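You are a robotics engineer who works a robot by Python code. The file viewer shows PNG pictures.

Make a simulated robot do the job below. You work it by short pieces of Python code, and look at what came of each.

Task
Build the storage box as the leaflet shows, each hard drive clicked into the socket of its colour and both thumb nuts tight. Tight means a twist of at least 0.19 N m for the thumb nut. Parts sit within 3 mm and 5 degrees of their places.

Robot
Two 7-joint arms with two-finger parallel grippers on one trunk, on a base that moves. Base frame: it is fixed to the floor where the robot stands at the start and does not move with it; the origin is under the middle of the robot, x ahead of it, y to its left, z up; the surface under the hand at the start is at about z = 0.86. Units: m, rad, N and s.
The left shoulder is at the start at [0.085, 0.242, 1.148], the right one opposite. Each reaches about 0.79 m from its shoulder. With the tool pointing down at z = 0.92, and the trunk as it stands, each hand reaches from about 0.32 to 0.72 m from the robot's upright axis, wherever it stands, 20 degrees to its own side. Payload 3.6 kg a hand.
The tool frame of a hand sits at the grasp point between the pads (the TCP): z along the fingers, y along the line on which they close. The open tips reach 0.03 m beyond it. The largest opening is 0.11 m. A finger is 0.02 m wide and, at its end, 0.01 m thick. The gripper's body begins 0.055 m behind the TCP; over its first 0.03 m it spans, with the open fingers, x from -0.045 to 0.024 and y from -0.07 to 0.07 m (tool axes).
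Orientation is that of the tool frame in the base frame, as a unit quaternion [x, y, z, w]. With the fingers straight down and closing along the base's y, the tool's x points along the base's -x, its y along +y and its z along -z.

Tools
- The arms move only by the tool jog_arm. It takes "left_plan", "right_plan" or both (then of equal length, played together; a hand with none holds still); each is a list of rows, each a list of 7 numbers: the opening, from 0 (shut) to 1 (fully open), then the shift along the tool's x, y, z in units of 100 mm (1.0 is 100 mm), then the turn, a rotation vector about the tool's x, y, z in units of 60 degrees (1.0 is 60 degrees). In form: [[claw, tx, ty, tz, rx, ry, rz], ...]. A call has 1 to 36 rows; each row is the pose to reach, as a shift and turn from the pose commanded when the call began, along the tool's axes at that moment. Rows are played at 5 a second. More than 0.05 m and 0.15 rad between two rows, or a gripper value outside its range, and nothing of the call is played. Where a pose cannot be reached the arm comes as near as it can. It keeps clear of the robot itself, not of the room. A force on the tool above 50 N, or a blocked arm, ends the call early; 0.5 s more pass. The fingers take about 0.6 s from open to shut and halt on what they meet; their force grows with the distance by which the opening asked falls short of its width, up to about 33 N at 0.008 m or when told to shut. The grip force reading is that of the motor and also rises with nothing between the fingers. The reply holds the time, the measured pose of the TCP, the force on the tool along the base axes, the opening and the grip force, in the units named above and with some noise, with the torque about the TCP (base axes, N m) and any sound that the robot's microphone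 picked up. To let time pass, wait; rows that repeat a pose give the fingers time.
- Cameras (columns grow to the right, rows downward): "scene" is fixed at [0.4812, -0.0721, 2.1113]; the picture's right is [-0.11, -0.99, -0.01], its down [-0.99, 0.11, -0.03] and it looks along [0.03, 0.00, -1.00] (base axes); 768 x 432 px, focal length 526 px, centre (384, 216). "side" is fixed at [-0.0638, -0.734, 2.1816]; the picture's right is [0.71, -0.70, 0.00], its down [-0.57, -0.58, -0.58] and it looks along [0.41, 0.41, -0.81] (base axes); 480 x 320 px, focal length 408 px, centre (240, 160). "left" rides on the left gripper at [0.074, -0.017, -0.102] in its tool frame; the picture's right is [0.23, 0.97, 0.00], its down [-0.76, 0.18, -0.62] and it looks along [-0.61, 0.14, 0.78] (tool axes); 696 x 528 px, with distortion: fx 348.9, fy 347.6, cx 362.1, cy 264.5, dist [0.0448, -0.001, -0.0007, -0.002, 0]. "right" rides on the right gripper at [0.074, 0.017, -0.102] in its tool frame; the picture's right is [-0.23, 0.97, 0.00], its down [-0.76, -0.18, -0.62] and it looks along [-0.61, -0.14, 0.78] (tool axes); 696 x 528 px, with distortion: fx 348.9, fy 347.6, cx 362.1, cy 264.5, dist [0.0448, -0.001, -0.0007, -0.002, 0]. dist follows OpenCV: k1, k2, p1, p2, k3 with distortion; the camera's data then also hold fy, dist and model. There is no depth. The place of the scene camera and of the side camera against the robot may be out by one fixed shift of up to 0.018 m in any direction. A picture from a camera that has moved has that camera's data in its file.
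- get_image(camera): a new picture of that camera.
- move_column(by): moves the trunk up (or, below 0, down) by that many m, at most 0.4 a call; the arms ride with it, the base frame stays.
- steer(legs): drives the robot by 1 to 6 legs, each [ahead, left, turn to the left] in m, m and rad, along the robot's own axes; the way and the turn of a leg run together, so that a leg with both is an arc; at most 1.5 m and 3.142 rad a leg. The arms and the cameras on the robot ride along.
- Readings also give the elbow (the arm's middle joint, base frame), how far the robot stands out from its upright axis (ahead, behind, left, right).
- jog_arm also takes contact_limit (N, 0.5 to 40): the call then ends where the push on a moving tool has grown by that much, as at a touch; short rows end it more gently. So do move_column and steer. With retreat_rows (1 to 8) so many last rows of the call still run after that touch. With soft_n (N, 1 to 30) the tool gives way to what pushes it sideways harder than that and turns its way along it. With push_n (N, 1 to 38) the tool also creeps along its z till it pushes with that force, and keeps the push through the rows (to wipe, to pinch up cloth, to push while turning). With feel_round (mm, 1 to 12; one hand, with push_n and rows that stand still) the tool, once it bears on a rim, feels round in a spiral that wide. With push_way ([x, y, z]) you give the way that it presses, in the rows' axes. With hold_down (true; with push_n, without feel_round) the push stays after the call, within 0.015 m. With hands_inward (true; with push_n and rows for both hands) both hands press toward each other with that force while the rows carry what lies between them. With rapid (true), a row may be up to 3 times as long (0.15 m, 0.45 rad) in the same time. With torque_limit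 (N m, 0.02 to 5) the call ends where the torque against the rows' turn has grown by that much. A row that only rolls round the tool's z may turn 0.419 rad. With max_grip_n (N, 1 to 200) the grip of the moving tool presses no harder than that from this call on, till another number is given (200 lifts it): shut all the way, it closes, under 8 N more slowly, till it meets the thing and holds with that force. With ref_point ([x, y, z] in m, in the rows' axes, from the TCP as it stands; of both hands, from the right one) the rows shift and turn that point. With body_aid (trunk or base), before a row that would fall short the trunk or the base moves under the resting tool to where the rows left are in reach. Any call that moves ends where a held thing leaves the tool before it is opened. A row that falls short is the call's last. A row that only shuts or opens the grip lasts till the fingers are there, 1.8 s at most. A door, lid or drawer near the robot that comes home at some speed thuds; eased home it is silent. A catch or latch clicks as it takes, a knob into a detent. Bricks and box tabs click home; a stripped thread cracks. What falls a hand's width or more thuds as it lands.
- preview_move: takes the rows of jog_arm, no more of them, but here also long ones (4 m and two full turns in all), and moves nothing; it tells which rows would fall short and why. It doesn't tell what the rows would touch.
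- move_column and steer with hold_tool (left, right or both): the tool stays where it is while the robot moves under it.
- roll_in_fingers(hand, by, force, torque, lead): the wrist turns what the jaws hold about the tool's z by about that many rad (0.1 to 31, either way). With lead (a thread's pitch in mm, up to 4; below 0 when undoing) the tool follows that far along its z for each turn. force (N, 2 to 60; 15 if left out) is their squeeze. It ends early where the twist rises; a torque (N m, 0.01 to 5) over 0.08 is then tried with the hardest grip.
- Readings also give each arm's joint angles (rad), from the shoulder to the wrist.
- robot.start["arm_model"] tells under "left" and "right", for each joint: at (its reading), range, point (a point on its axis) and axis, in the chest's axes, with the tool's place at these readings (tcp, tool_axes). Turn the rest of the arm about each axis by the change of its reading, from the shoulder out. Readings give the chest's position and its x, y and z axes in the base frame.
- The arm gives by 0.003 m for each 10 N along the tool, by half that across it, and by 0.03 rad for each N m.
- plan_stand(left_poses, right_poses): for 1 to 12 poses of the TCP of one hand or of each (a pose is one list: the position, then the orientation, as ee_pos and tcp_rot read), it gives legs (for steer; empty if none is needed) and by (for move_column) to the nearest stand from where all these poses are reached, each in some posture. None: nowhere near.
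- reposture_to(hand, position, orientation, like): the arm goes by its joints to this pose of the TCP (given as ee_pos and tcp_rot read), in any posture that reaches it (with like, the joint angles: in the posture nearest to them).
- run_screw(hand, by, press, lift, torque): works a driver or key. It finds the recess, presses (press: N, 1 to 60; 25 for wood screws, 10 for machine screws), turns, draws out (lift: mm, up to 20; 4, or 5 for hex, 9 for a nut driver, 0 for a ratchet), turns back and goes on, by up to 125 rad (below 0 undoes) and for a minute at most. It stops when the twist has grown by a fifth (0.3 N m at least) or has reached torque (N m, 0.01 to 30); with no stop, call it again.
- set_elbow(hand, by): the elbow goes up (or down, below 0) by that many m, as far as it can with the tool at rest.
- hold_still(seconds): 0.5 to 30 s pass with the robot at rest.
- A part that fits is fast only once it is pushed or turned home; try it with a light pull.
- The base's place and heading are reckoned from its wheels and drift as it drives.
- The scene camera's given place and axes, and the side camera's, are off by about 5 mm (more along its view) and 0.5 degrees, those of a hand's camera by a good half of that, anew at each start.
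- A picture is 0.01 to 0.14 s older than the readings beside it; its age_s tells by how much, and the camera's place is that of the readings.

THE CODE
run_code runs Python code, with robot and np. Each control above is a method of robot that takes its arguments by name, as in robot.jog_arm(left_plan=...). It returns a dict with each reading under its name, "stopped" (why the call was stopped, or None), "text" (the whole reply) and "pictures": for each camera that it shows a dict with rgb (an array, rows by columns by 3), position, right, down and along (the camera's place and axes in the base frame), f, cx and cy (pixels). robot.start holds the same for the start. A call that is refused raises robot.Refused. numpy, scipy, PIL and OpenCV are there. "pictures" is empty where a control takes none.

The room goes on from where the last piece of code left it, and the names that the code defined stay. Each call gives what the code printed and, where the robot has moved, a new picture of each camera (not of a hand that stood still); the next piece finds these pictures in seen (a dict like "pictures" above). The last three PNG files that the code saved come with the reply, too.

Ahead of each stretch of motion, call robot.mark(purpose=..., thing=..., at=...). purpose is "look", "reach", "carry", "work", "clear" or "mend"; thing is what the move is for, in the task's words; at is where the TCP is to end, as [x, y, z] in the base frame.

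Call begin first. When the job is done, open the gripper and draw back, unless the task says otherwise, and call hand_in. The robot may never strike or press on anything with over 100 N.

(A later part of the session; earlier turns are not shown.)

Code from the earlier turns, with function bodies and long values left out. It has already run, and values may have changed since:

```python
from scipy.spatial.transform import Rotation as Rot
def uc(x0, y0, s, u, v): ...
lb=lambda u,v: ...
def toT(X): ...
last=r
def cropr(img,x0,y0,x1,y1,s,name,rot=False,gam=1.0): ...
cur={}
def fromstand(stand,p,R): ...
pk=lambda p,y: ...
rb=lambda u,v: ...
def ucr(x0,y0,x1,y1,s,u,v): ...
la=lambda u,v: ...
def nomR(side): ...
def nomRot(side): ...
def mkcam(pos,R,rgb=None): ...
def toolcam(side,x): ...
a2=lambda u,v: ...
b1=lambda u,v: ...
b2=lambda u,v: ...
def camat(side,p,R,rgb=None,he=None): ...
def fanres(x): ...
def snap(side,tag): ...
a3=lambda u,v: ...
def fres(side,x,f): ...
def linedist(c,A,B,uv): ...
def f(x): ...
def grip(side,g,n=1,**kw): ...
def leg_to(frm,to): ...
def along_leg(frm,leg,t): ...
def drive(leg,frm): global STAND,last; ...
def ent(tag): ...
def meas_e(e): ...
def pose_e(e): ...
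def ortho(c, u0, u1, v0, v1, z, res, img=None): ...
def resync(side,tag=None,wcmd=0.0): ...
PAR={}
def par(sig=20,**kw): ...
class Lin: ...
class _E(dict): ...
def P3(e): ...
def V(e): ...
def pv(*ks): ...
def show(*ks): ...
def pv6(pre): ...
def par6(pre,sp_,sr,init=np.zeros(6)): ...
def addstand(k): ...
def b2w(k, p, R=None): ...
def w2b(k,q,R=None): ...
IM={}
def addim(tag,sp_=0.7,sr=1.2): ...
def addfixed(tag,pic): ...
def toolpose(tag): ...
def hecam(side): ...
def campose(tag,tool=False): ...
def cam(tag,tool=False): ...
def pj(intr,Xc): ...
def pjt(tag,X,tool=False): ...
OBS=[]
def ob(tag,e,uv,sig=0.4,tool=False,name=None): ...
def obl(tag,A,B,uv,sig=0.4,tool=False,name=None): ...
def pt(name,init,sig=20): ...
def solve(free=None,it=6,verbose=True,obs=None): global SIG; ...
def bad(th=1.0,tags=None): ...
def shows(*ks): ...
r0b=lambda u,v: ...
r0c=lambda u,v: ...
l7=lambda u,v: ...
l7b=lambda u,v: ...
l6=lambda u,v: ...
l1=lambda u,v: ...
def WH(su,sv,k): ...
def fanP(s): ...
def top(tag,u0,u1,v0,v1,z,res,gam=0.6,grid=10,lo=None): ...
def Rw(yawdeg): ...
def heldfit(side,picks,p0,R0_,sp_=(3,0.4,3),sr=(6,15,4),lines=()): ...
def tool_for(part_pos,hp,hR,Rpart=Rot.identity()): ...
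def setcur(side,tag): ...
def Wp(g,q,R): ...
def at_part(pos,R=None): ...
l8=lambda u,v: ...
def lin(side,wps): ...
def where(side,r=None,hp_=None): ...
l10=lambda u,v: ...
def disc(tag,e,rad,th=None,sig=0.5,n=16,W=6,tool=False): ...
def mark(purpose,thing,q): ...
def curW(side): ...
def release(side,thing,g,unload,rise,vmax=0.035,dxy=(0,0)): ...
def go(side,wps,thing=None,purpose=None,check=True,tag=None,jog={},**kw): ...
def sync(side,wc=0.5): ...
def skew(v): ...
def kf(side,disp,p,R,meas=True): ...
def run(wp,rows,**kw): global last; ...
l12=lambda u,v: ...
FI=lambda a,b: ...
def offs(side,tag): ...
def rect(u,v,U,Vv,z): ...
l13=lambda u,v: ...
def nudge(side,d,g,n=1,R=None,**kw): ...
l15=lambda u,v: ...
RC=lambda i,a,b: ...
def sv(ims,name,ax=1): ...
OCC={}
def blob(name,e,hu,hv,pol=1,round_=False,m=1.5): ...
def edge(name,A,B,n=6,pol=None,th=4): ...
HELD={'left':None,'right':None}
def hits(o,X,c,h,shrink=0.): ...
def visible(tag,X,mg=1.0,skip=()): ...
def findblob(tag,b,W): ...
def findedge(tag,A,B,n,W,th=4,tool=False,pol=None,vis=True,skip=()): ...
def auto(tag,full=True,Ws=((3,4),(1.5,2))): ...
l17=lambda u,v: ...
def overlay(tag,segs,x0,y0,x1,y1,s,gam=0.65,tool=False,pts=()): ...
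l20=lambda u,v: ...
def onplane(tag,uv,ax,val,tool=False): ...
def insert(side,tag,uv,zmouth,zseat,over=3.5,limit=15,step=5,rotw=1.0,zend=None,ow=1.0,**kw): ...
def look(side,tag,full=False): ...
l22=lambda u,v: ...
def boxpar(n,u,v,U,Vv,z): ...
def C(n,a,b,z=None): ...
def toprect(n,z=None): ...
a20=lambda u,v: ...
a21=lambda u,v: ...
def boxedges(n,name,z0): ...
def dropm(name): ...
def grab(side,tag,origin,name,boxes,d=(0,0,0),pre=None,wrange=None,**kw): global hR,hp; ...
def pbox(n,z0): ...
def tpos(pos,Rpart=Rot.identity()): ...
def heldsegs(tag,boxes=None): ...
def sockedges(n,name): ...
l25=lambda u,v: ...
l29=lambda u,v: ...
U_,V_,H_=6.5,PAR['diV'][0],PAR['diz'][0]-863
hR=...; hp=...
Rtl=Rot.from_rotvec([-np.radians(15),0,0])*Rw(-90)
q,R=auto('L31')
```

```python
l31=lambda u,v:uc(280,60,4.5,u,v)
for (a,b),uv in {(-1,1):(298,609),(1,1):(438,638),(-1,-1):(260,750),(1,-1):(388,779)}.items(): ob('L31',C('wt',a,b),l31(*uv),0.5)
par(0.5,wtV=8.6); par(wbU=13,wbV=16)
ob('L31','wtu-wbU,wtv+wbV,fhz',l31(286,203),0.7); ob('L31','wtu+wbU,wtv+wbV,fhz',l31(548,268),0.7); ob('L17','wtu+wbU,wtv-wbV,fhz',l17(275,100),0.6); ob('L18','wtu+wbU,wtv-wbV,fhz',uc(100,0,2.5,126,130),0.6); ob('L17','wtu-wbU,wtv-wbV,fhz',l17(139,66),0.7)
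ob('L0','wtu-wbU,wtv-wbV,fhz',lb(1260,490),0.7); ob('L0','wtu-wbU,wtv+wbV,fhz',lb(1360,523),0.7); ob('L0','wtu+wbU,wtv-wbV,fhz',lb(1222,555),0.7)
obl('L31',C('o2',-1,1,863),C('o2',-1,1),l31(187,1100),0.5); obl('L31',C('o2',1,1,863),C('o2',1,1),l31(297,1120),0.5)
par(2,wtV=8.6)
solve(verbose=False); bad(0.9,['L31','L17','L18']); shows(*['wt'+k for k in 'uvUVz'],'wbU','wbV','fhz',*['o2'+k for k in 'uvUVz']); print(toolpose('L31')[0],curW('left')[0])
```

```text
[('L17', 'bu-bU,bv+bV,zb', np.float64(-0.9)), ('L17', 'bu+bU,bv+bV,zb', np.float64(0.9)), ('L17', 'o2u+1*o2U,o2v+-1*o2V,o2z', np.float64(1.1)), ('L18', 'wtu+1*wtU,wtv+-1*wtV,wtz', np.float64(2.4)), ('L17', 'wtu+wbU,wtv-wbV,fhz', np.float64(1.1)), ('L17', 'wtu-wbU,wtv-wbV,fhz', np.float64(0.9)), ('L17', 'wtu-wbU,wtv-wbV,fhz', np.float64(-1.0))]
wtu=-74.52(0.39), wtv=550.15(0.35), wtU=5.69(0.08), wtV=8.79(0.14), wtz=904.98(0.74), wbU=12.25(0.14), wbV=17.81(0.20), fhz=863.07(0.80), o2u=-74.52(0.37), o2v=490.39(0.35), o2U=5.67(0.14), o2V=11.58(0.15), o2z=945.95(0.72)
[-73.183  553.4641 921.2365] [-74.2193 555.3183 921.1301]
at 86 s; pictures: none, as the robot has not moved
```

```python
def grab(side,tag,origin,name,boxes,d=(0,0,0),pre=None,wrange=None,**kw):
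    global hp,hR
    q,R=curW(side); q=q+np.array(d,float); w=[Wp(0.0,q,R)]
    if np.linalg.norm(d)>0.3:
        g0=cur[side]['g']; g1=pre if pre is not None else g0
        w=[Wp((g0+g1)/2,q,R),Wp(g1,q,R)]+w
    r=run(*lin(side,w),**kw); snap(side,tag); addim(tag); q,R=auto(tag,full=False)
    hp=R.inv().apply(V(origin)-q); hR=R.inv(); print('  in hand',hp.round(2))
    dropm(name); HELD[side]=(hp,hR,boxes)
    return (wrange is None or wrange[0]<r[side+'_width']*1000<wrange[1]) and np.linalg.norm(r[side+'_wrist_force'])<7
boxedges('wt','white',863); edge('white',C('wt',1,1,880),C('wt',1,1),4); edge('white',C('wt',-1,1,880),C('wt',-1,1),4)
sockedges('sw','sw'); sockedges('s2','s2')
if grab('left','L32','wtu,wtv,863','white',pbox('wt',863),d=(-0.8,0.5,-3.5),pre=0.17,wrange=(9,13)):
    q,R=curW('left'); qt,Rt_=tpos([-73.0,-126.2,890]); mark('carry','white module',qt-[0,0,18])
    r=go('left',[(0,q+[0,0,105],R),(0,[-98,330,1028],R),(0,[-98,20,1028],R),(0,qt+[0,0,60],Rt_),(0,qt,Rt_)],tag='L33',blend=[0.04,0.05,0.05,0.03])
    q,R=auto('L33'); print('part',q+R.apply(hp),(R*hR).as_rotvec()*1000,curW('left')[0],toT(last['left_elbow']))
    sv([overlay('L33',toprect('sw')+toprect('s2')+heldsegs('L33'),290,20,450,250,5.5,gam=0.7)],'a.png')
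```

```text
left t=86.7 stop=None at [-74.8 554.7 918. ] err [ 0.2 -1.1  0.4] rot [ 3.5 -0.8 -3.2] F [-0.  -0.5  0.9] M [-0.05 -0.01  0.02] w 10.9 gf 32.8
   q [ 1.6   1.71 -1.58  1.66  2.36 -1.71 -1.14]
L32: 0 blobs 4 edge pts, rms 0.34 out 0; tool [-74.65 554.77 918.22] +- [0.26 0.48 0.49] xyz-rot [   0.84 -258.03  -90.22] d [ 0.1  0.   0.2 -0.1 -0.  -0. ]
  in hand [ 9.63  0.1  54.57]
rows 23
left t=91.7 stop=None at [ -74.7 -122.6  944.6] err [-1.5 -1.  -0.7] rot [-1.   1.   0.3] F [ 0.1 -0.1 -1. ] M [ 0.01 -0.04  0.01] w 10.9 gf 33.3
   q [ 1.72 -0.02 -1.6   1.79  1.92 -1.54  0.7 ]
L33: 1 blobs 23 edge pts, rms 0.14 out 0; tool [ -74.05 -122.85  944.45] +- [0.1  0.14 0.22] xyz-rot [  -0.53 -259.15  -90.16] d [ 0.5 -0.2 -0.1 -0.2  0.3  0.3]
part [ -73.9963 -127.5257  889.2393] [-1.1197  1.3289  0.7182] [ -73.3458 -121.7378  945.1143] [-0.026   0.2156  1.1374]
at 92 s; pictures: scene, left, side, a.png
```

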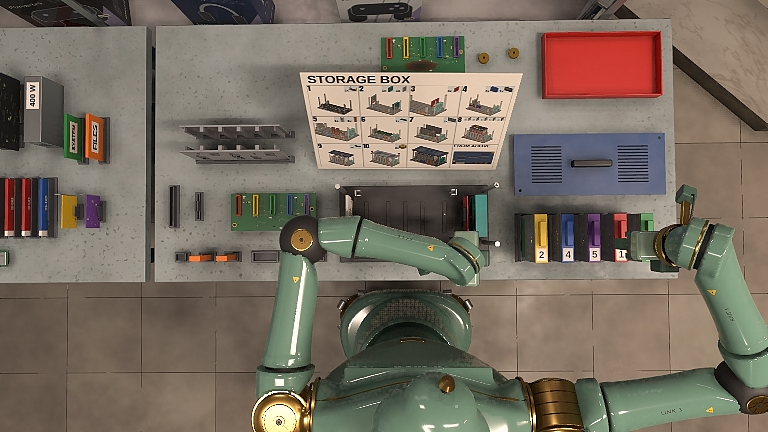

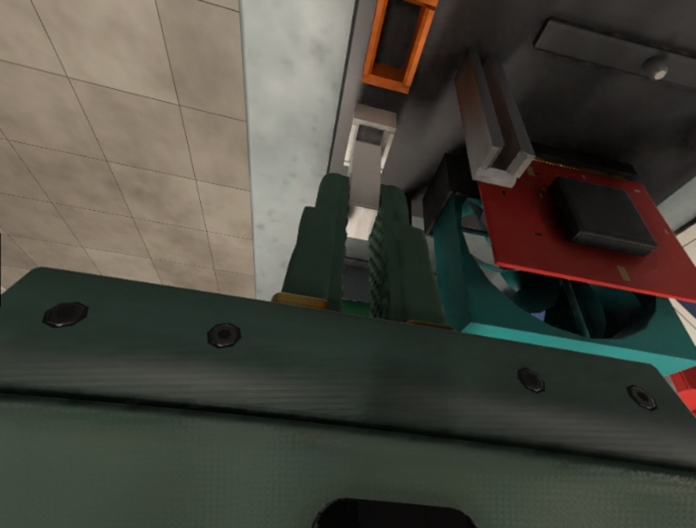

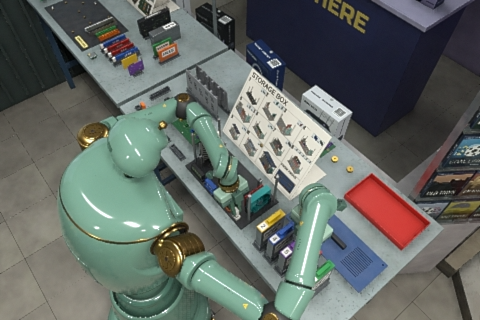

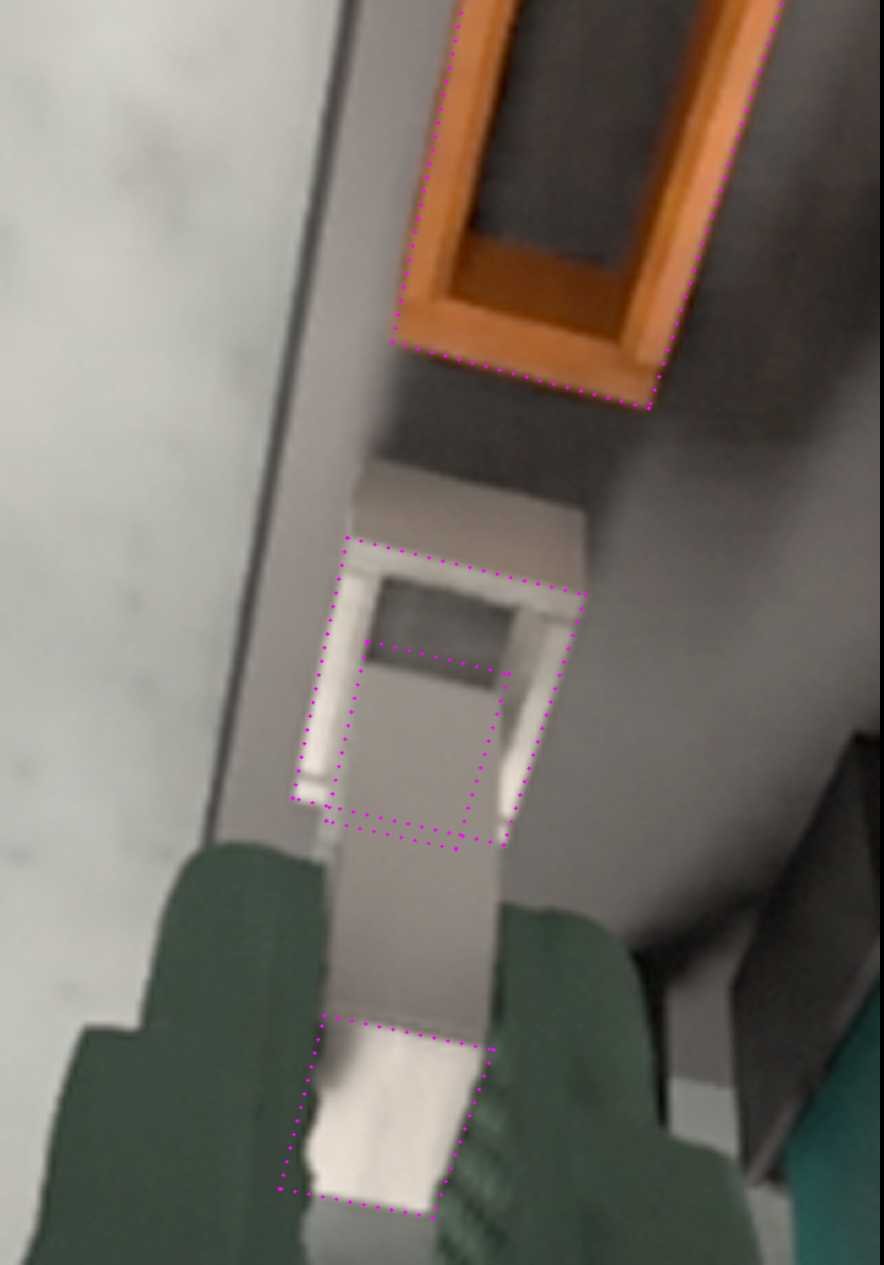

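```python
l33=lambda u,v:uc(290,20,5.5,u,v)
U_,V_,H_=5.45,PAR['wtV'][0],PAR['wtz'][0]-863
hp,hR=heldfit('left',[((-U_,V_,H_),l33(329,1012)),((U_,V_,H_),l33(488,1045)),((-U_,V_,1.0),l33(362,659)),((U_,V_,1.0),l33(499,690)),((U_,-V_,H_),l33(433,1215))],hp,hR,sp_=(1,0.4,1),sr=(4,15,4))
HELD['left']=(hp,hR,pbox('wt',863)); shows('swu','swv','swz')
mark('work','white module',[-73,-121,927])
r=insert('left','L33',pv('swu','swv'),884.5,872,ow=0.4,rotw=0.5)
look('left','L34')
```

```text
held d [ -1.05  -0.14   0.5    3.49 -24.92  -3.  ] res [-0.2  0.1  0.3 -0.1  0.5 -0.1  0.1 -0.1 -0.6  0.1]
swu=-73.10(0.26), swv=-126.17(0.22), swz=884.28(0.72)
part now [ -74.1 -128.7  889. ] cmd-act [0.7 1.1 0.7] turn [13.  -2.8 -1.4] rows 10
left t=93.9 stop=None at [ -73.6 -121.1  928.1] err [-0.7 -0.4  3.8] rot [-5.1  1.1  3.4] F [-0.4 -1.5  7.4] M [-0.11 -0.01  0.01] w 10.9 gf 33.4
   q [ 1.69 -0.02 -1.63  1.78  1.88 -1.53  0.7 ]
L34: 1 blobs 25 edge pts, rms 0.27 out 0; tool [ -72.98 -121.53  927.64] +- [0.08 0.1  0.19] xyz-rot [   2.01 -250.37  -90.18] d [ 0.6 -0.5 -0.5 -0.3  0.4 -0.9]
  part [ -72.93 -126.86  872.16] [-17.2   3.1   2.9] cmd [ -72.9 -120.6  924.3]
at 94 s; pictures: scene, left, side
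```

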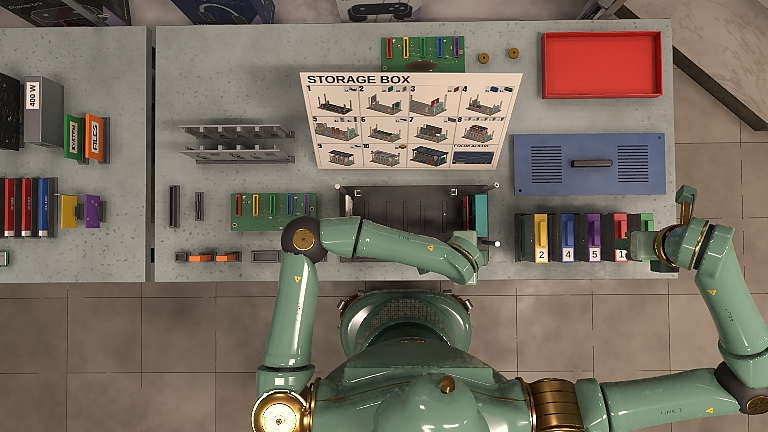

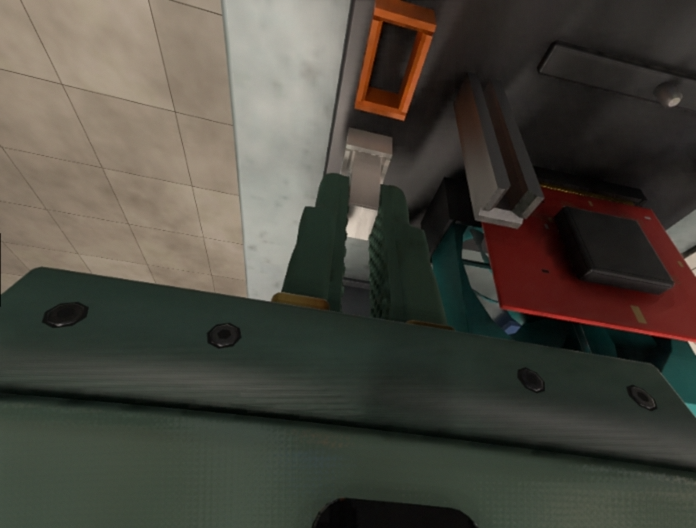

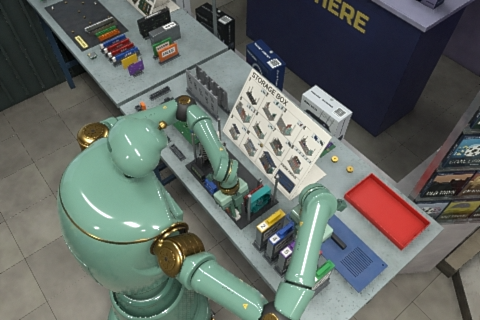

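```python
q,R=curW('left')
r=run(*lin('left',[Wp(0,q+[0,-0.2,-1.5],R),Wp(0,q+[0,-0.3,-3],R),Wp(0,q+[0,-0.3,-3],R)]))
look('left','L35')
sv([overlay('L35',toprect('sw')+heldsegs('L35'),320,110,420,250,7,gam=0.7)],'a.png')
```

```text
left t=94.5 stop=None at [ -72.9 -121.1  926.5] err [-0.  -0.2  5.2] rot [-5.8  1.4  2.1] F [-2.  -0.9 10.7] M [-0.09  0.08 -0.04] w 10.9 gf 33.0
   q [ 1.68 -0.02 -1.63  1.78  1.87 -1.53  0.69]
  >> ['heard: snap']
L35: 1 blobs 25 edge pts, rms 0.34 out 0; tool [ -72.91 -121.56  925.62] +- [0.08 0.1  0.19] xyz-rot [   1.33 -251.22  -90.28] d [-0.  -0.5 -0.9 -0.4  0.8 -1.5]
  part [ -72.9  -126.95  870.15] [-18.1   3.7   1.1] cmd [ -72.9 -120.9  921.3]
at 95 s; pictures: scene, side, a.png
```

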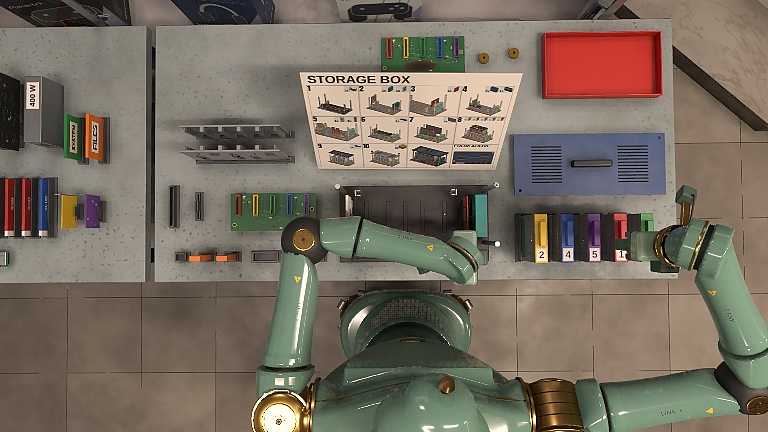

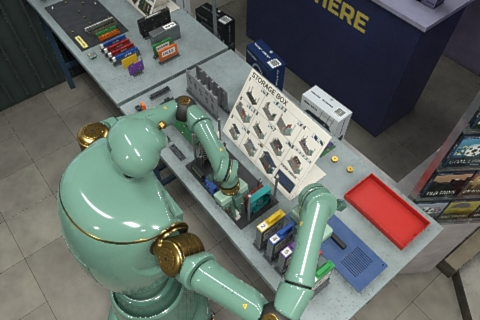

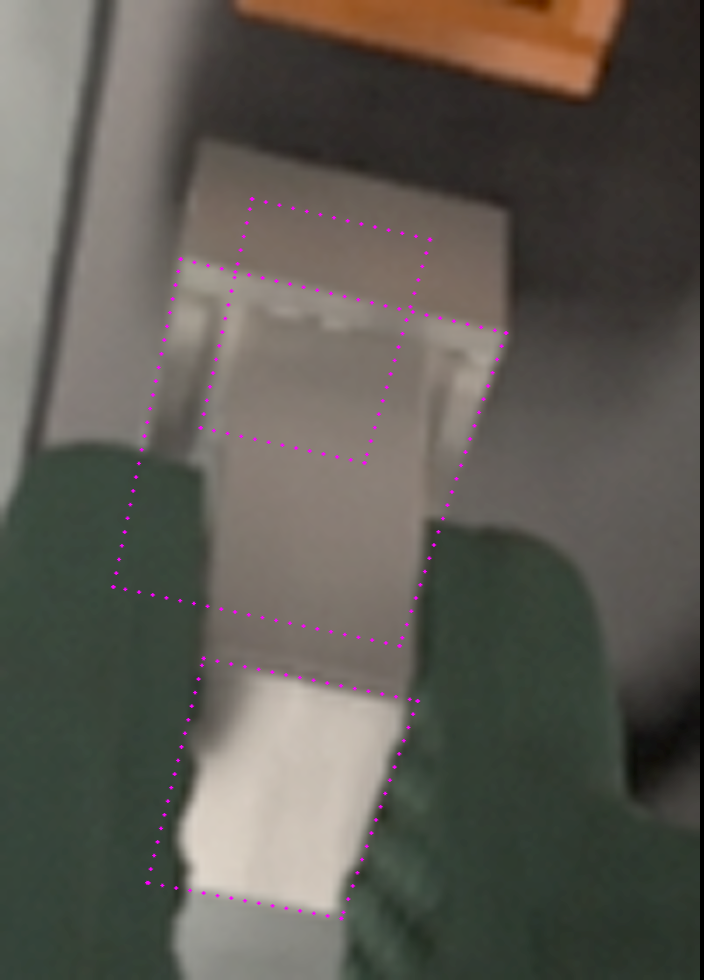

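```python
r=release('left','white module',0.19,5,40,dxy=(0,4)); HELD['left']=None
dropm('sw'); OCC['white']=(np.array([-73,-126.2,892.]),np.array([5.5,8.8,20.5]))
def fullbox(n,name,z0=864):
    boxedges(n,name,z0); edge(name,C(n,1,1,z0+18),C(n,1,1),4); edge(name,C(n,-1,1,z0+18),C(n,-1,1),4)
fullbox('o2','o2')
r=go('left',[(0.2,[-96,-80,1028],-90),(0.21,[-98,300,1028],-90),(0.21,[-74.5,490.4,1020],-90),(0.21,[-74.5,490.4,954],-90)],'orange module','reach',tag='L36',blend=[0.04,0.05,0.03])
q,R=auto('L36'); print(V('o2u,o2v,o2z'),curW('left')[0])
sv([overlay('L36',toprect('o2')+toprect('o1'),280,60,460,320,4)],'a.png')
```

```text
left t=96.5 stop=None at [ -73.1 -117.9  967.3] err [-0.2 -0.9  0.9] rot [4.3 1.2 2.9] F [ 0.1 -0.4 -0.3] M [ 0.01  0.01 -0.01] w 20.8 gf 0.0
   q [ 1.77 -0.01 -1.57  1.8   2.   -1.59  0.72]
rows 20
left t=101.1 stop=None at [-76.5 490.4 952.5] err [-2.   0.  -1.5] rot [-1.  -2.1 -2.2] F [ 0.2 -0.1  0.5] M [ 0.01 -0.01  0.06] w 23.0 gf 0.2
   q [ 1.86  1.72 -1.67  2.06  2.18 -1.92 -0.6 ]
L36: 0 blobs 21 edge pts, rms 0.46 out 1; tool [-76.87 490.59 952.39] +- [0.1  0.26 0.4 ] xyz-rot [  2.35  -1.4  -90.15] d [-0.4  0.2 -0.1 -0.4 -0.2 -0.4]
[-74.4709 490.2629 946.0358] [-74.8429 490.3387 953.6652]
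at 101 s; pictures: scene, left, side, a.png
```

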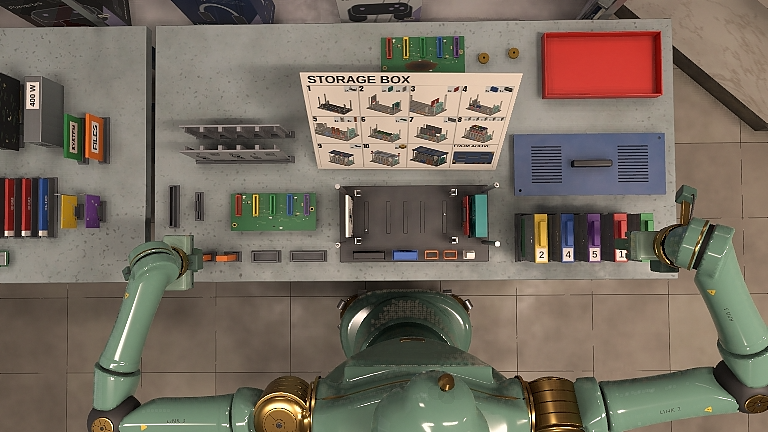

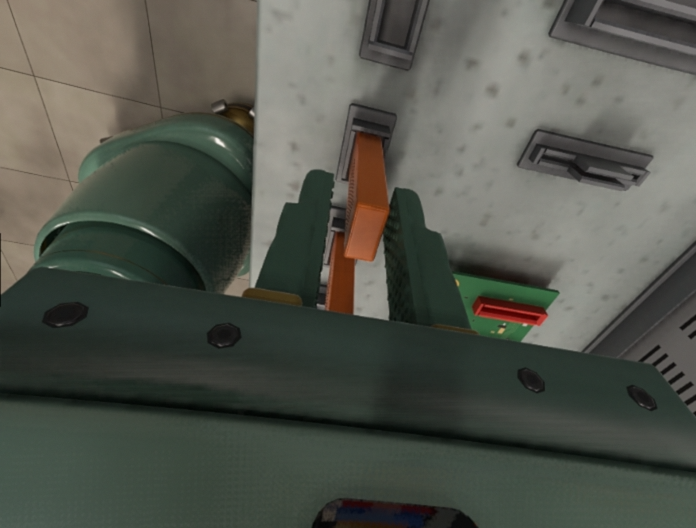

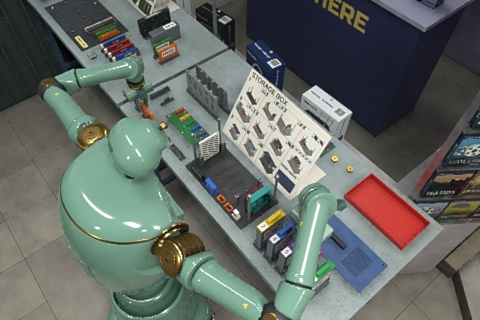

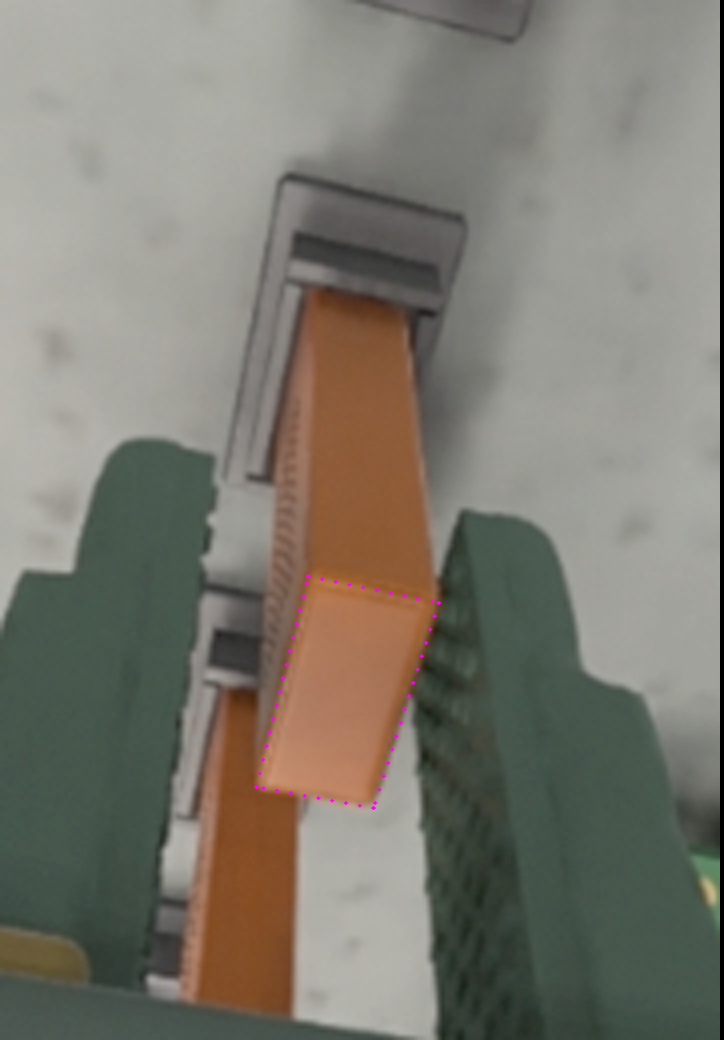

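```python
if grab('left','L37','o2u,o2v,864','o2',pbox('o2',864),d=(2.1,0,0),pre=0.16,wrange=(9,13)):
    q,R=curW('left'); qt,Rt_=tpos([-72.9,-82.7,891]); mark('carry','orange module',qt-[0,0,19])
    r=go('left',[(0,q+[0,0,95],R),(0,[-98,330,1045],R),(0,[-98,40,1040],R),(0,qt+[0,0,50],Rt_),(0,qt,Rt_)],tag='L38',blend=[0.04,0.05,0.05,0.025])
    q,R=auto('L38'); print('part',q+R.apply(hp),(R*hR).as_rotvec()*1000,curW('left')[0],toT(last['left_elbow']))
    sv([overlay('L38',toprect('s1')+toprect('s2')+heldsegs('L38'),300,0,450,270,4.6,gam=0.7)],'a.png')
```

```text
left t=102.5 stop=None at [-73.7 489.9 954.3] err [-1.  -0.4  0.7] rot [-0.3 -0.4 -1.9] F [0.3 0.5 1.8] M [-0.03 -0.01  0.  ] w 10.8 gf 33.0
   q [ 1.86  1.7  -1.67  2.05  2.18 -1.92 -0.6 ]
L37: 0 blobs 12 edge pts, rms 0.62 out 1; tool [-74.53 491.06 953.52] +- [0.19 0.29 0.44] xyz-rot [  0.81  -0.94 -90.11] d [-0.8  1.2 -0.8 -0.3 -0.2 -0.3]
  in hand [-0.71 -0.01 89.53]
rows 20
left t=106.9 stop=None at [-73.7 -80.9 981. ] err [-0.7  1.   0.4] rot [ 0.1 -0.7 -0.4] F [ 0.9  0.3 -0.1] M [ 0.03 -0.02 -0.03] w 10.8 gf 33.1
   q [ 1.91 -0.04 -1.63  1.77  2.26 -1.78  0.78]
L38: 3 blobs 11 edge pts, rms 0.84 out 2; tool [-75.06 -81.15 982.37] +- [0.23 0.18 0.32] xyz-rot [  1.65  -0.71 -90.17] d [-1.3 -0.2  1.4  0.1 -0.2 -0.7]
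part [-74.9245 -81.9252 892.8463] [ 0.227  -0.8347 -1.1607] [-73.1899 -81.7933 980.6013] [-0.0294  0.2047  1.1956]
at 107 s; pictures: scene, left, side, a.png
```

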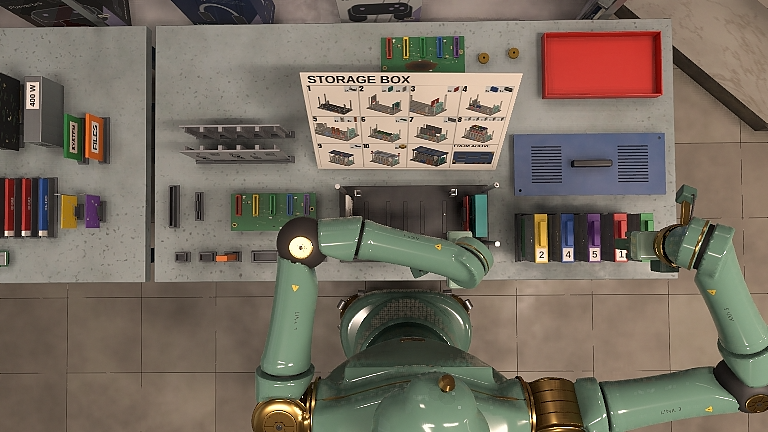

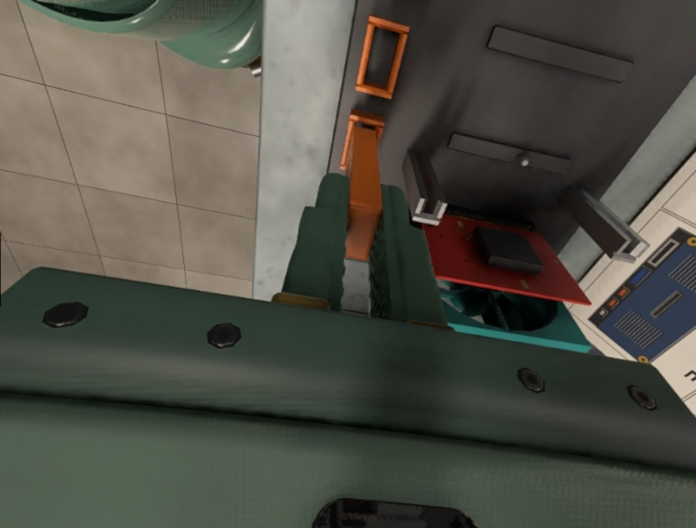

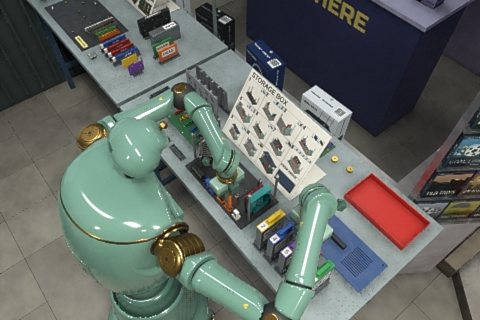

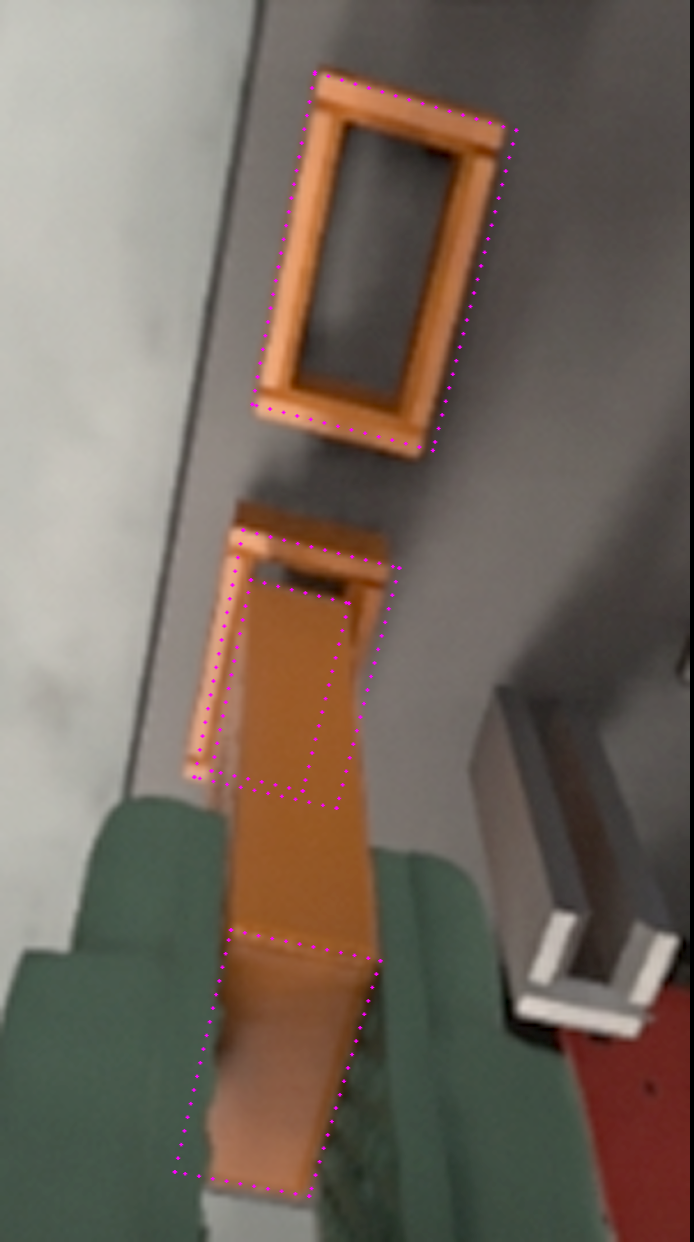

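```python
l38=lambda u,v:uc(300,0,4.6,u,v)
def unauto(tag): OBS[:]=[o for o in OBS if not(o['tag']==tag and o.get('auto')=='a')]
unauto('L38')
for (a,b),uv in {(-1,1):(319,72),(1,1):(507,127),(-1,-1):(254,412),(1,-1):(421,459)}.items(): ob('L38',C('s1',a,b),l38(*uv),0.4)
for (a,b),uv in {(-1,1):(232,526),(1,1):(390,566),(-1,-1):(184,776)}.items(): ob('L38',C('s2',a,b),l38(*uv),0.4)
for k,uv in dict(end=l38(579,1016),out=l38(553,947),**{'in':l38(653,969)}).items(): ob('L38',WH(-1,-1,k),uv,0.4)
ob('L38','pinRu,pinRv,zpin',(524.5,161.5),0.7)
solve(verbose=False); bad(0.9,['L38'])
for n in('s1','s2'): shows(*[n+k for k in 'uvUVz'])
print(toolpose('L38')[0],pv6('imL38_'))
U_,V_,H_=5.4,PAR['o2V'][0],PAR['o2z'][0]-864
hp,hR=heldfit('left',[((-U_,V_,H_),l38(235,931)),((U_,V_,H_),l38(379,962)),((-U_,V_,0.7),l38(249,580)),((U_,V_,0.7),l38(349,602)),((U_,-V_,H_),l38(310,1201))],hp,hR,sp_=(1,0.4,1),sr=(4,15,4))
HELD['left']=(hp,hR,pbox('o2',864)); q,R=toolpose('L38'); print(q+R.apply(hp))
```

```text
[('L38', 's1u+1*s1U,s1v+-1*s1V,s1z', np.float64(-1.2))]
s1u=-72.89(0.25), s1v=-39.69(0.16), s1U=9.57(0.09), s1V=15.11(0.08), s1z=886.05(0.69)
s2u=-73.05(0.24), s2v=-82.67(0.15), s2U=9.40(0.04), s2V=15.36(0.06), s2z=885.28(0.67)
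[-73.8395 -81.2811 981.5637] [-0.1242 -0.3467  0.6051 -0.0101  0.1081 -0.0702]
held d [ 0.69 -0.1  -1.5   1.47 -1.6  -2.66] res [ 0.3  0.3 -0.  -0.2  0.9  0.  -0.5  0.1 -0.5 -0.2]
[-73.8262 -81.3794 893.5392]
at 107 s; pictures: none, as the robot has not moved
```

```python
def seat(side,tag,*a,maxextra=2,**kw):
    r=insert(side,tag,*a,**kw); return r
mark('work','orange module',[-73,-82,961])
r=insert('left','L38',(-73.0,-82.7),885.5,872,ow=0.4,rotw=0.5,over=5,limit=18)
look('left','L39')
```

```text
part now [-73.8 -81.4 893.5] cmd-act [ 0.7 -0.5 -1. ] turn [ 0.7 -0.5 -1.1] rows 11
left t=109.7 stop=stopped in row 11 (left hand): the force on the tool changed by as much as was asked; the commanded pose now lies on the row's line, as far along as the tool got at [-72.6 -83.1 961.7] err [ 0.1 -0.2  7.2] rot [3.7 4.2 0.6] F [-1.   0.7  2.6] M [0.03 0.04 0.01] w 10.8 gf 33.0
   q [ 1.87 -0.05 -1.66  1.75  2.22 -1.76  0.77]
  >> ['heard: snap', "stopped in row 11 (left hand): the force on the tool changed by as much as was asked; the commanded pose now lies on the row's line, as far along as the tool got"]
L39: 3 blobs 10 edge pts, rms 0.84 out 3; tool [-74.07 -82.65 962.43] +- [0.19 0.16 0.28] xyz-rot [ -2.57   3.82 -90.19] d [-1.5  0.5  0.7  0.4 -0.3 -0.8]
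  part [-74.41 -82.33 874.4 ] [3.2 4.8 1.3] cmd [-72.6 -83.1 961.7]
at 110 s; pictures: scene, left, side
```

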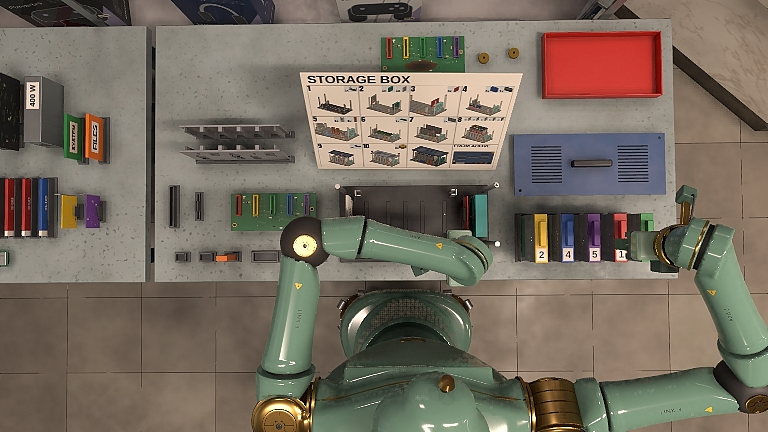

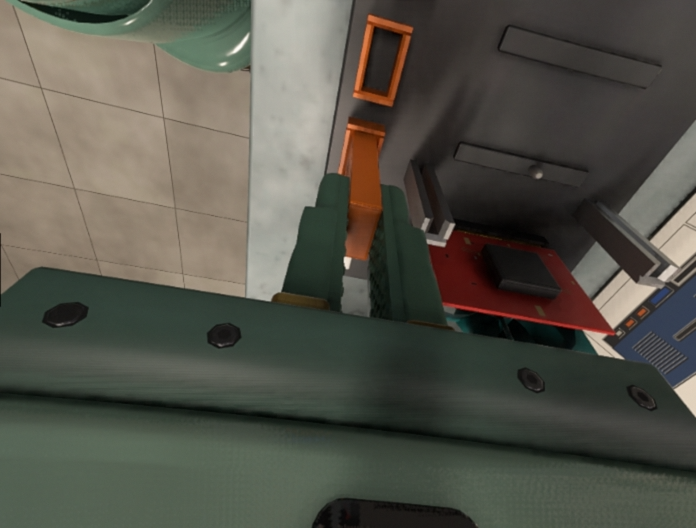

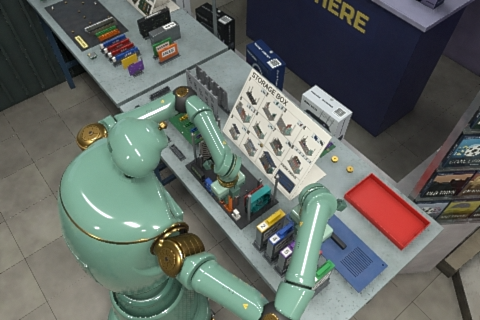

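```python
for t in('L39','L37','L28','L24'): unauto(t)
dropm('s2'); OCC['or2']=(np.array([-73,-82.7,913.]),np.array([5.5,11.6,41.]))
r=release('left','orange module',0.19,0.5,35); HELD['left']=None
par(0.3,o1u=-74.5,o1U=PAR['o2U'][0],o1V=PAR['o2V'][0],o1z=PAR['o2z'][0]); solve(verbose=False); shows(*['o1'+k for k in 'uvUVz'])
fullbox('o1','o1')
r=go('left',[(0.2,[-96,-30,1028],-90),(0.21,[-98,280,1028],-90),(0.21,[-73.5,430.3,1020],-90),(0.21,[-73.5,430.3,954],-90)],'orange module','reach',tag='L40',blend=[0.04,0.05,0.03])
q,R=auto('L40'); print(V('o1u,o1v,o1z'),curW('left')[0])
sv([overlay('L40',toprect('o1'),280,60,460,320,3.5)],'a.png')
```

```text
left t=111.2 stop=None at [-72.  -84.8 995.8] err [ 0.6 -1.7 -1.4] rot [ 4.   4.9 -0.1] F [ 0.3  0.1 -0.1] M [0.01 0.01 0.01] w 20.8 gf 0.1
   q [ 1.95 -0.05 -1.62  1.74  2.32 -1.8   0.77]
o1u=-74.40(0.26), o1v=430.29(0.43), o1U=5.65(0.20), o1V=11.75(0.20), o1z=946.30(0.29)
rows 17
left t=115.0 stop=None at [-72.7 432.2 955.6] err [0.8 1.9 1.6] rot [-0.  -0.8 -2. ] F [0.2 0.  0.2] M [-0.01 -0.02 -0.02] w 23.1 gf 0.0
   q [ 1.86  1.63 -1.68  2.19  2.18 -1.92 -0.39]
L40: 1 blobs 27 edge pts, rms 0.39 out 1; tool [-72.48 432.02 955.35] +- [0.08 0.19 0.31] xyz-rot [  0.64   0.04 -90.14] d [ 0.2 -0.2 -0.3  0.   0.1 -0.4]
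[-74.4822 430.4013 946.2772] [-72.8068 431.0345 955.0041]
at 115 s; pictures: scene, left, side, a.png
```

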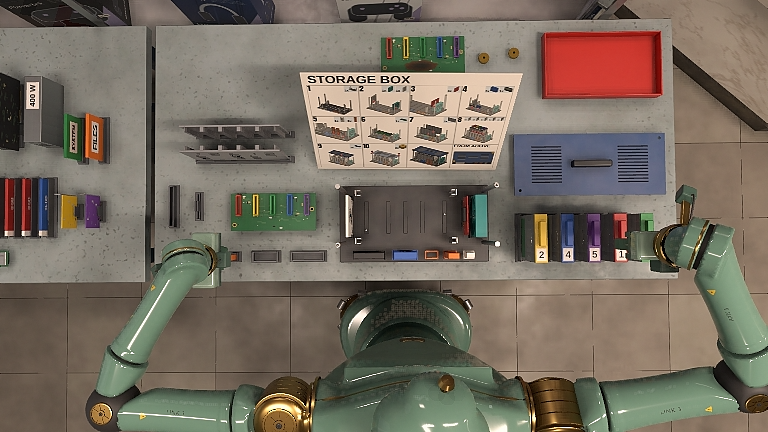

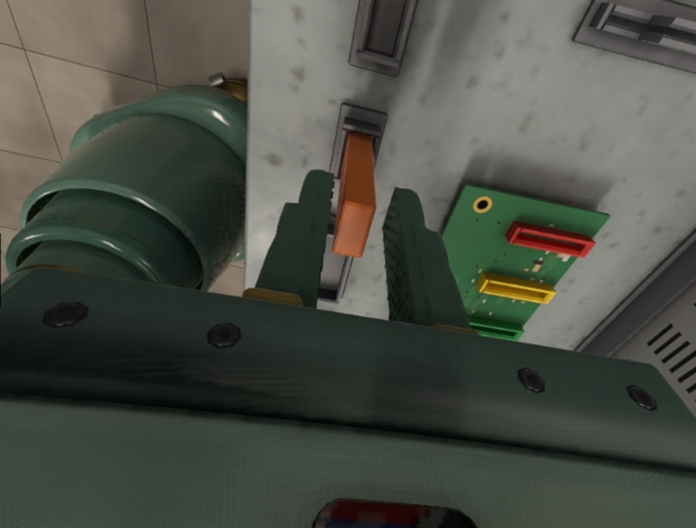

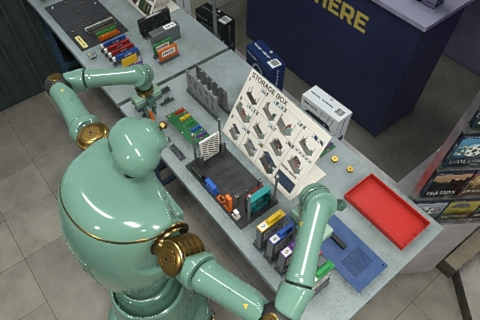

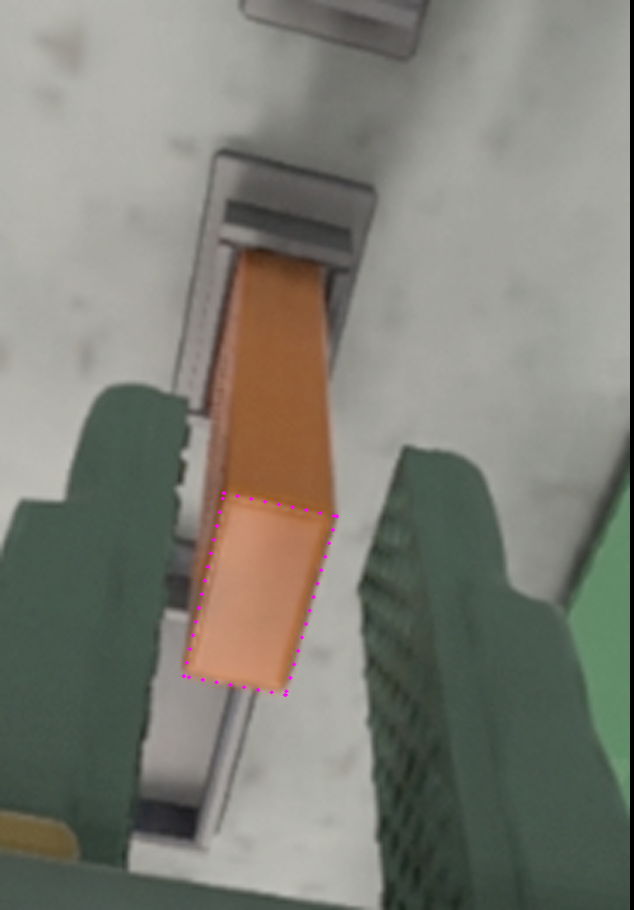

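```python
if grab('left','L41','o1u,o1v,864','o1',pbox('o1',864),d=(-2.2,-1,-1),pre=0.16,wrange=(9,13)):
    q,R=curW('left'); qt,Rt_=tpos([-72.9,-39.7,891]); mark('carry','orange module',qt-[0,0,19])
    r=go('left',[(0,q+[0,0,75],R),(0,[-98,300,1035],R),(0,[-98,60,1035],R),(0,qt+[0,0,45],Rt_),(0,qt,Rt_)],tag='L42',blend=[0.04,0.05,0.05,0.025])
    q,R=auto('L42',full=False); print('part',q+R.apply(hp),(R*hR).as_rotvec()*1000,curW('left')[0],toT(last['left_elbow']))
    sv([overlay('L42',toprect('s1')+heldsegs('L42'),320,90,410,270,6.5,gam=0.7)],'a.png')
```

```text
left t=116.2 stop=None at [-74.7 430.2 954.1] err [0.3 0.2 0.1] rot [-0.8 -1.4  0.8] F [ 0.  -0.3 -0.6] M [-0.03 -0.02  0.  ] w 10.7 gf 32.4
   q [ 1.86  1.64 -1.68  2.2   2.17 -1.91 -0.39]
L41: 1 blobs 19 edge pts, rms 0.65 out 2; tool [-74.5  430.21 953.44] +- [0.12 0.2  0.34] xyz-rot [  0.91   0.64 -90.03] d [ 0.2 -0.  -0.7  0.2  0.8 -0.2]
  in hand [ 0.13 -0.07 89.44]
rows 17
left t=120.2 stop=None at [-75.3 -42.  980.4] err [-2.4 -2.1  0. ] rot [-0.4 -0.9 -0.6] F [ 0.2  0.1 -0.6] M [-0.02  0.02 -0.01] w 10.7 gf 32.7
   q [ 1.9   0.08 -1.63  1.91  2.25 -1.78  0.8 ]
L42: 1 blobs 6 edge pts, rms 0.13 out 0; tool [-75.13 -41.86 980.42] +- [0.41 0.38 0.51] xyz-rot [  1.77   0.08 -90.05] d [ 0.2  0.1 -0.  -0.1  0.   0.2]
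part [-75.0412 -41.7237 890.9861] [-0.5629 -0.8601 -0.3424] [-73.6734 -40.4733 980.4445] [-0.0261  0.2457  1.1933]
at 120 s; pictures: scene, left, side, a.png
```

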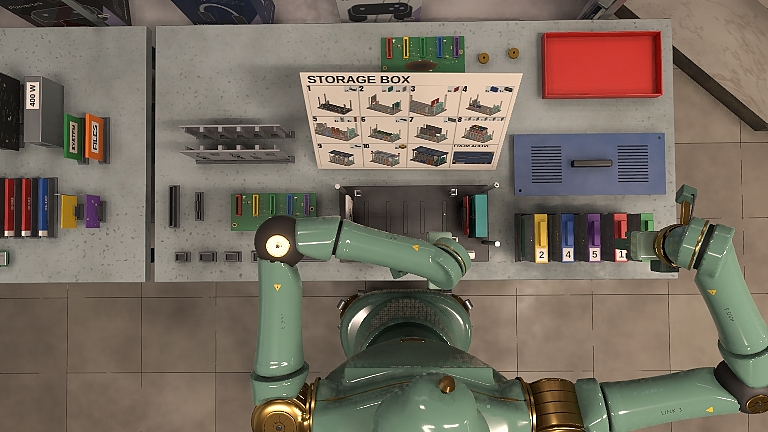

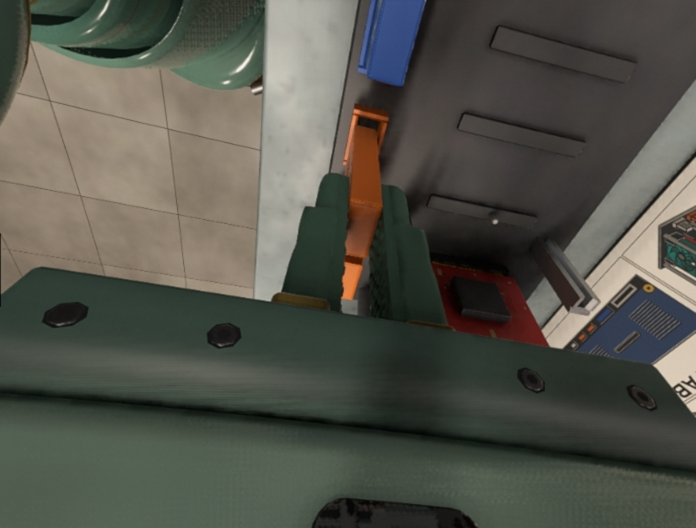

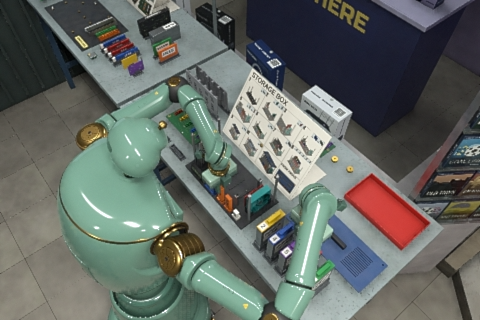

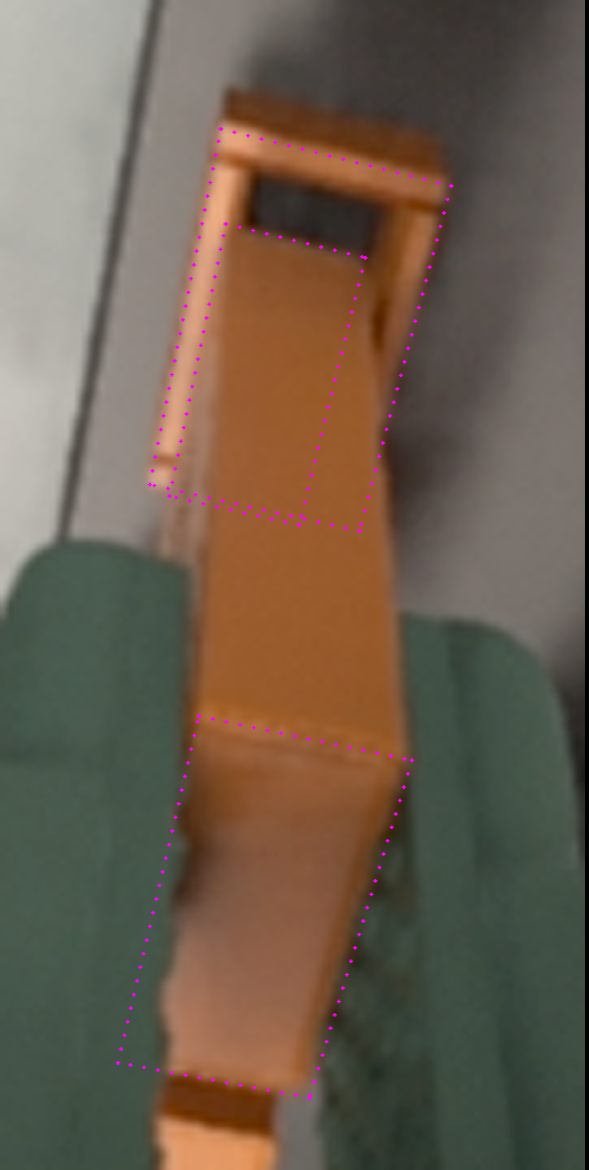

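```python
unauto('L41')
mark('work','orange module',[-73,-39.7,961])
r=insert('left','L42',(-72.95,-39.7),885.5,872,ow=0.4,rotw=0.5,over=4.5,limit=20)
look('left','L43'); unauto('L43')
```

```text
part now [-75.  -41.7 891. ] cmd-act [1.5 1.4 0. ] turn [0.3 0.4 0.2] rows 11
left t=122.5 stop=None at [-72.8 -39.6 961.7] err [-0.4 -0.3  4.8] rot [-7.5  3.5  0.2] F [-2.6 -2.2 14.4] M [-0.16  0.17 -0.05] w 10.7 gf 32.9
   q [ 1.85  0.1  -1.64  1.91  2.19 -1.78  0.79]
  >> ['heard: snap']
L43: 1 blobs 5 edge pts, rms 0.13 out 0; tool [-72.57 -39.41 961.67] +- [0.41 0.38 0.49] xyz-rot [ -2.75  -6.77 -90.02] d [ 0.3  0.2 -0.  -0.1  0.   0.2]
  part [-72.88 -39.88 872.24] [-7.4  3.7  0. ] cmd [-72.4 -39.3 956.9]
at 123 s; pictures: scene, left, side
```

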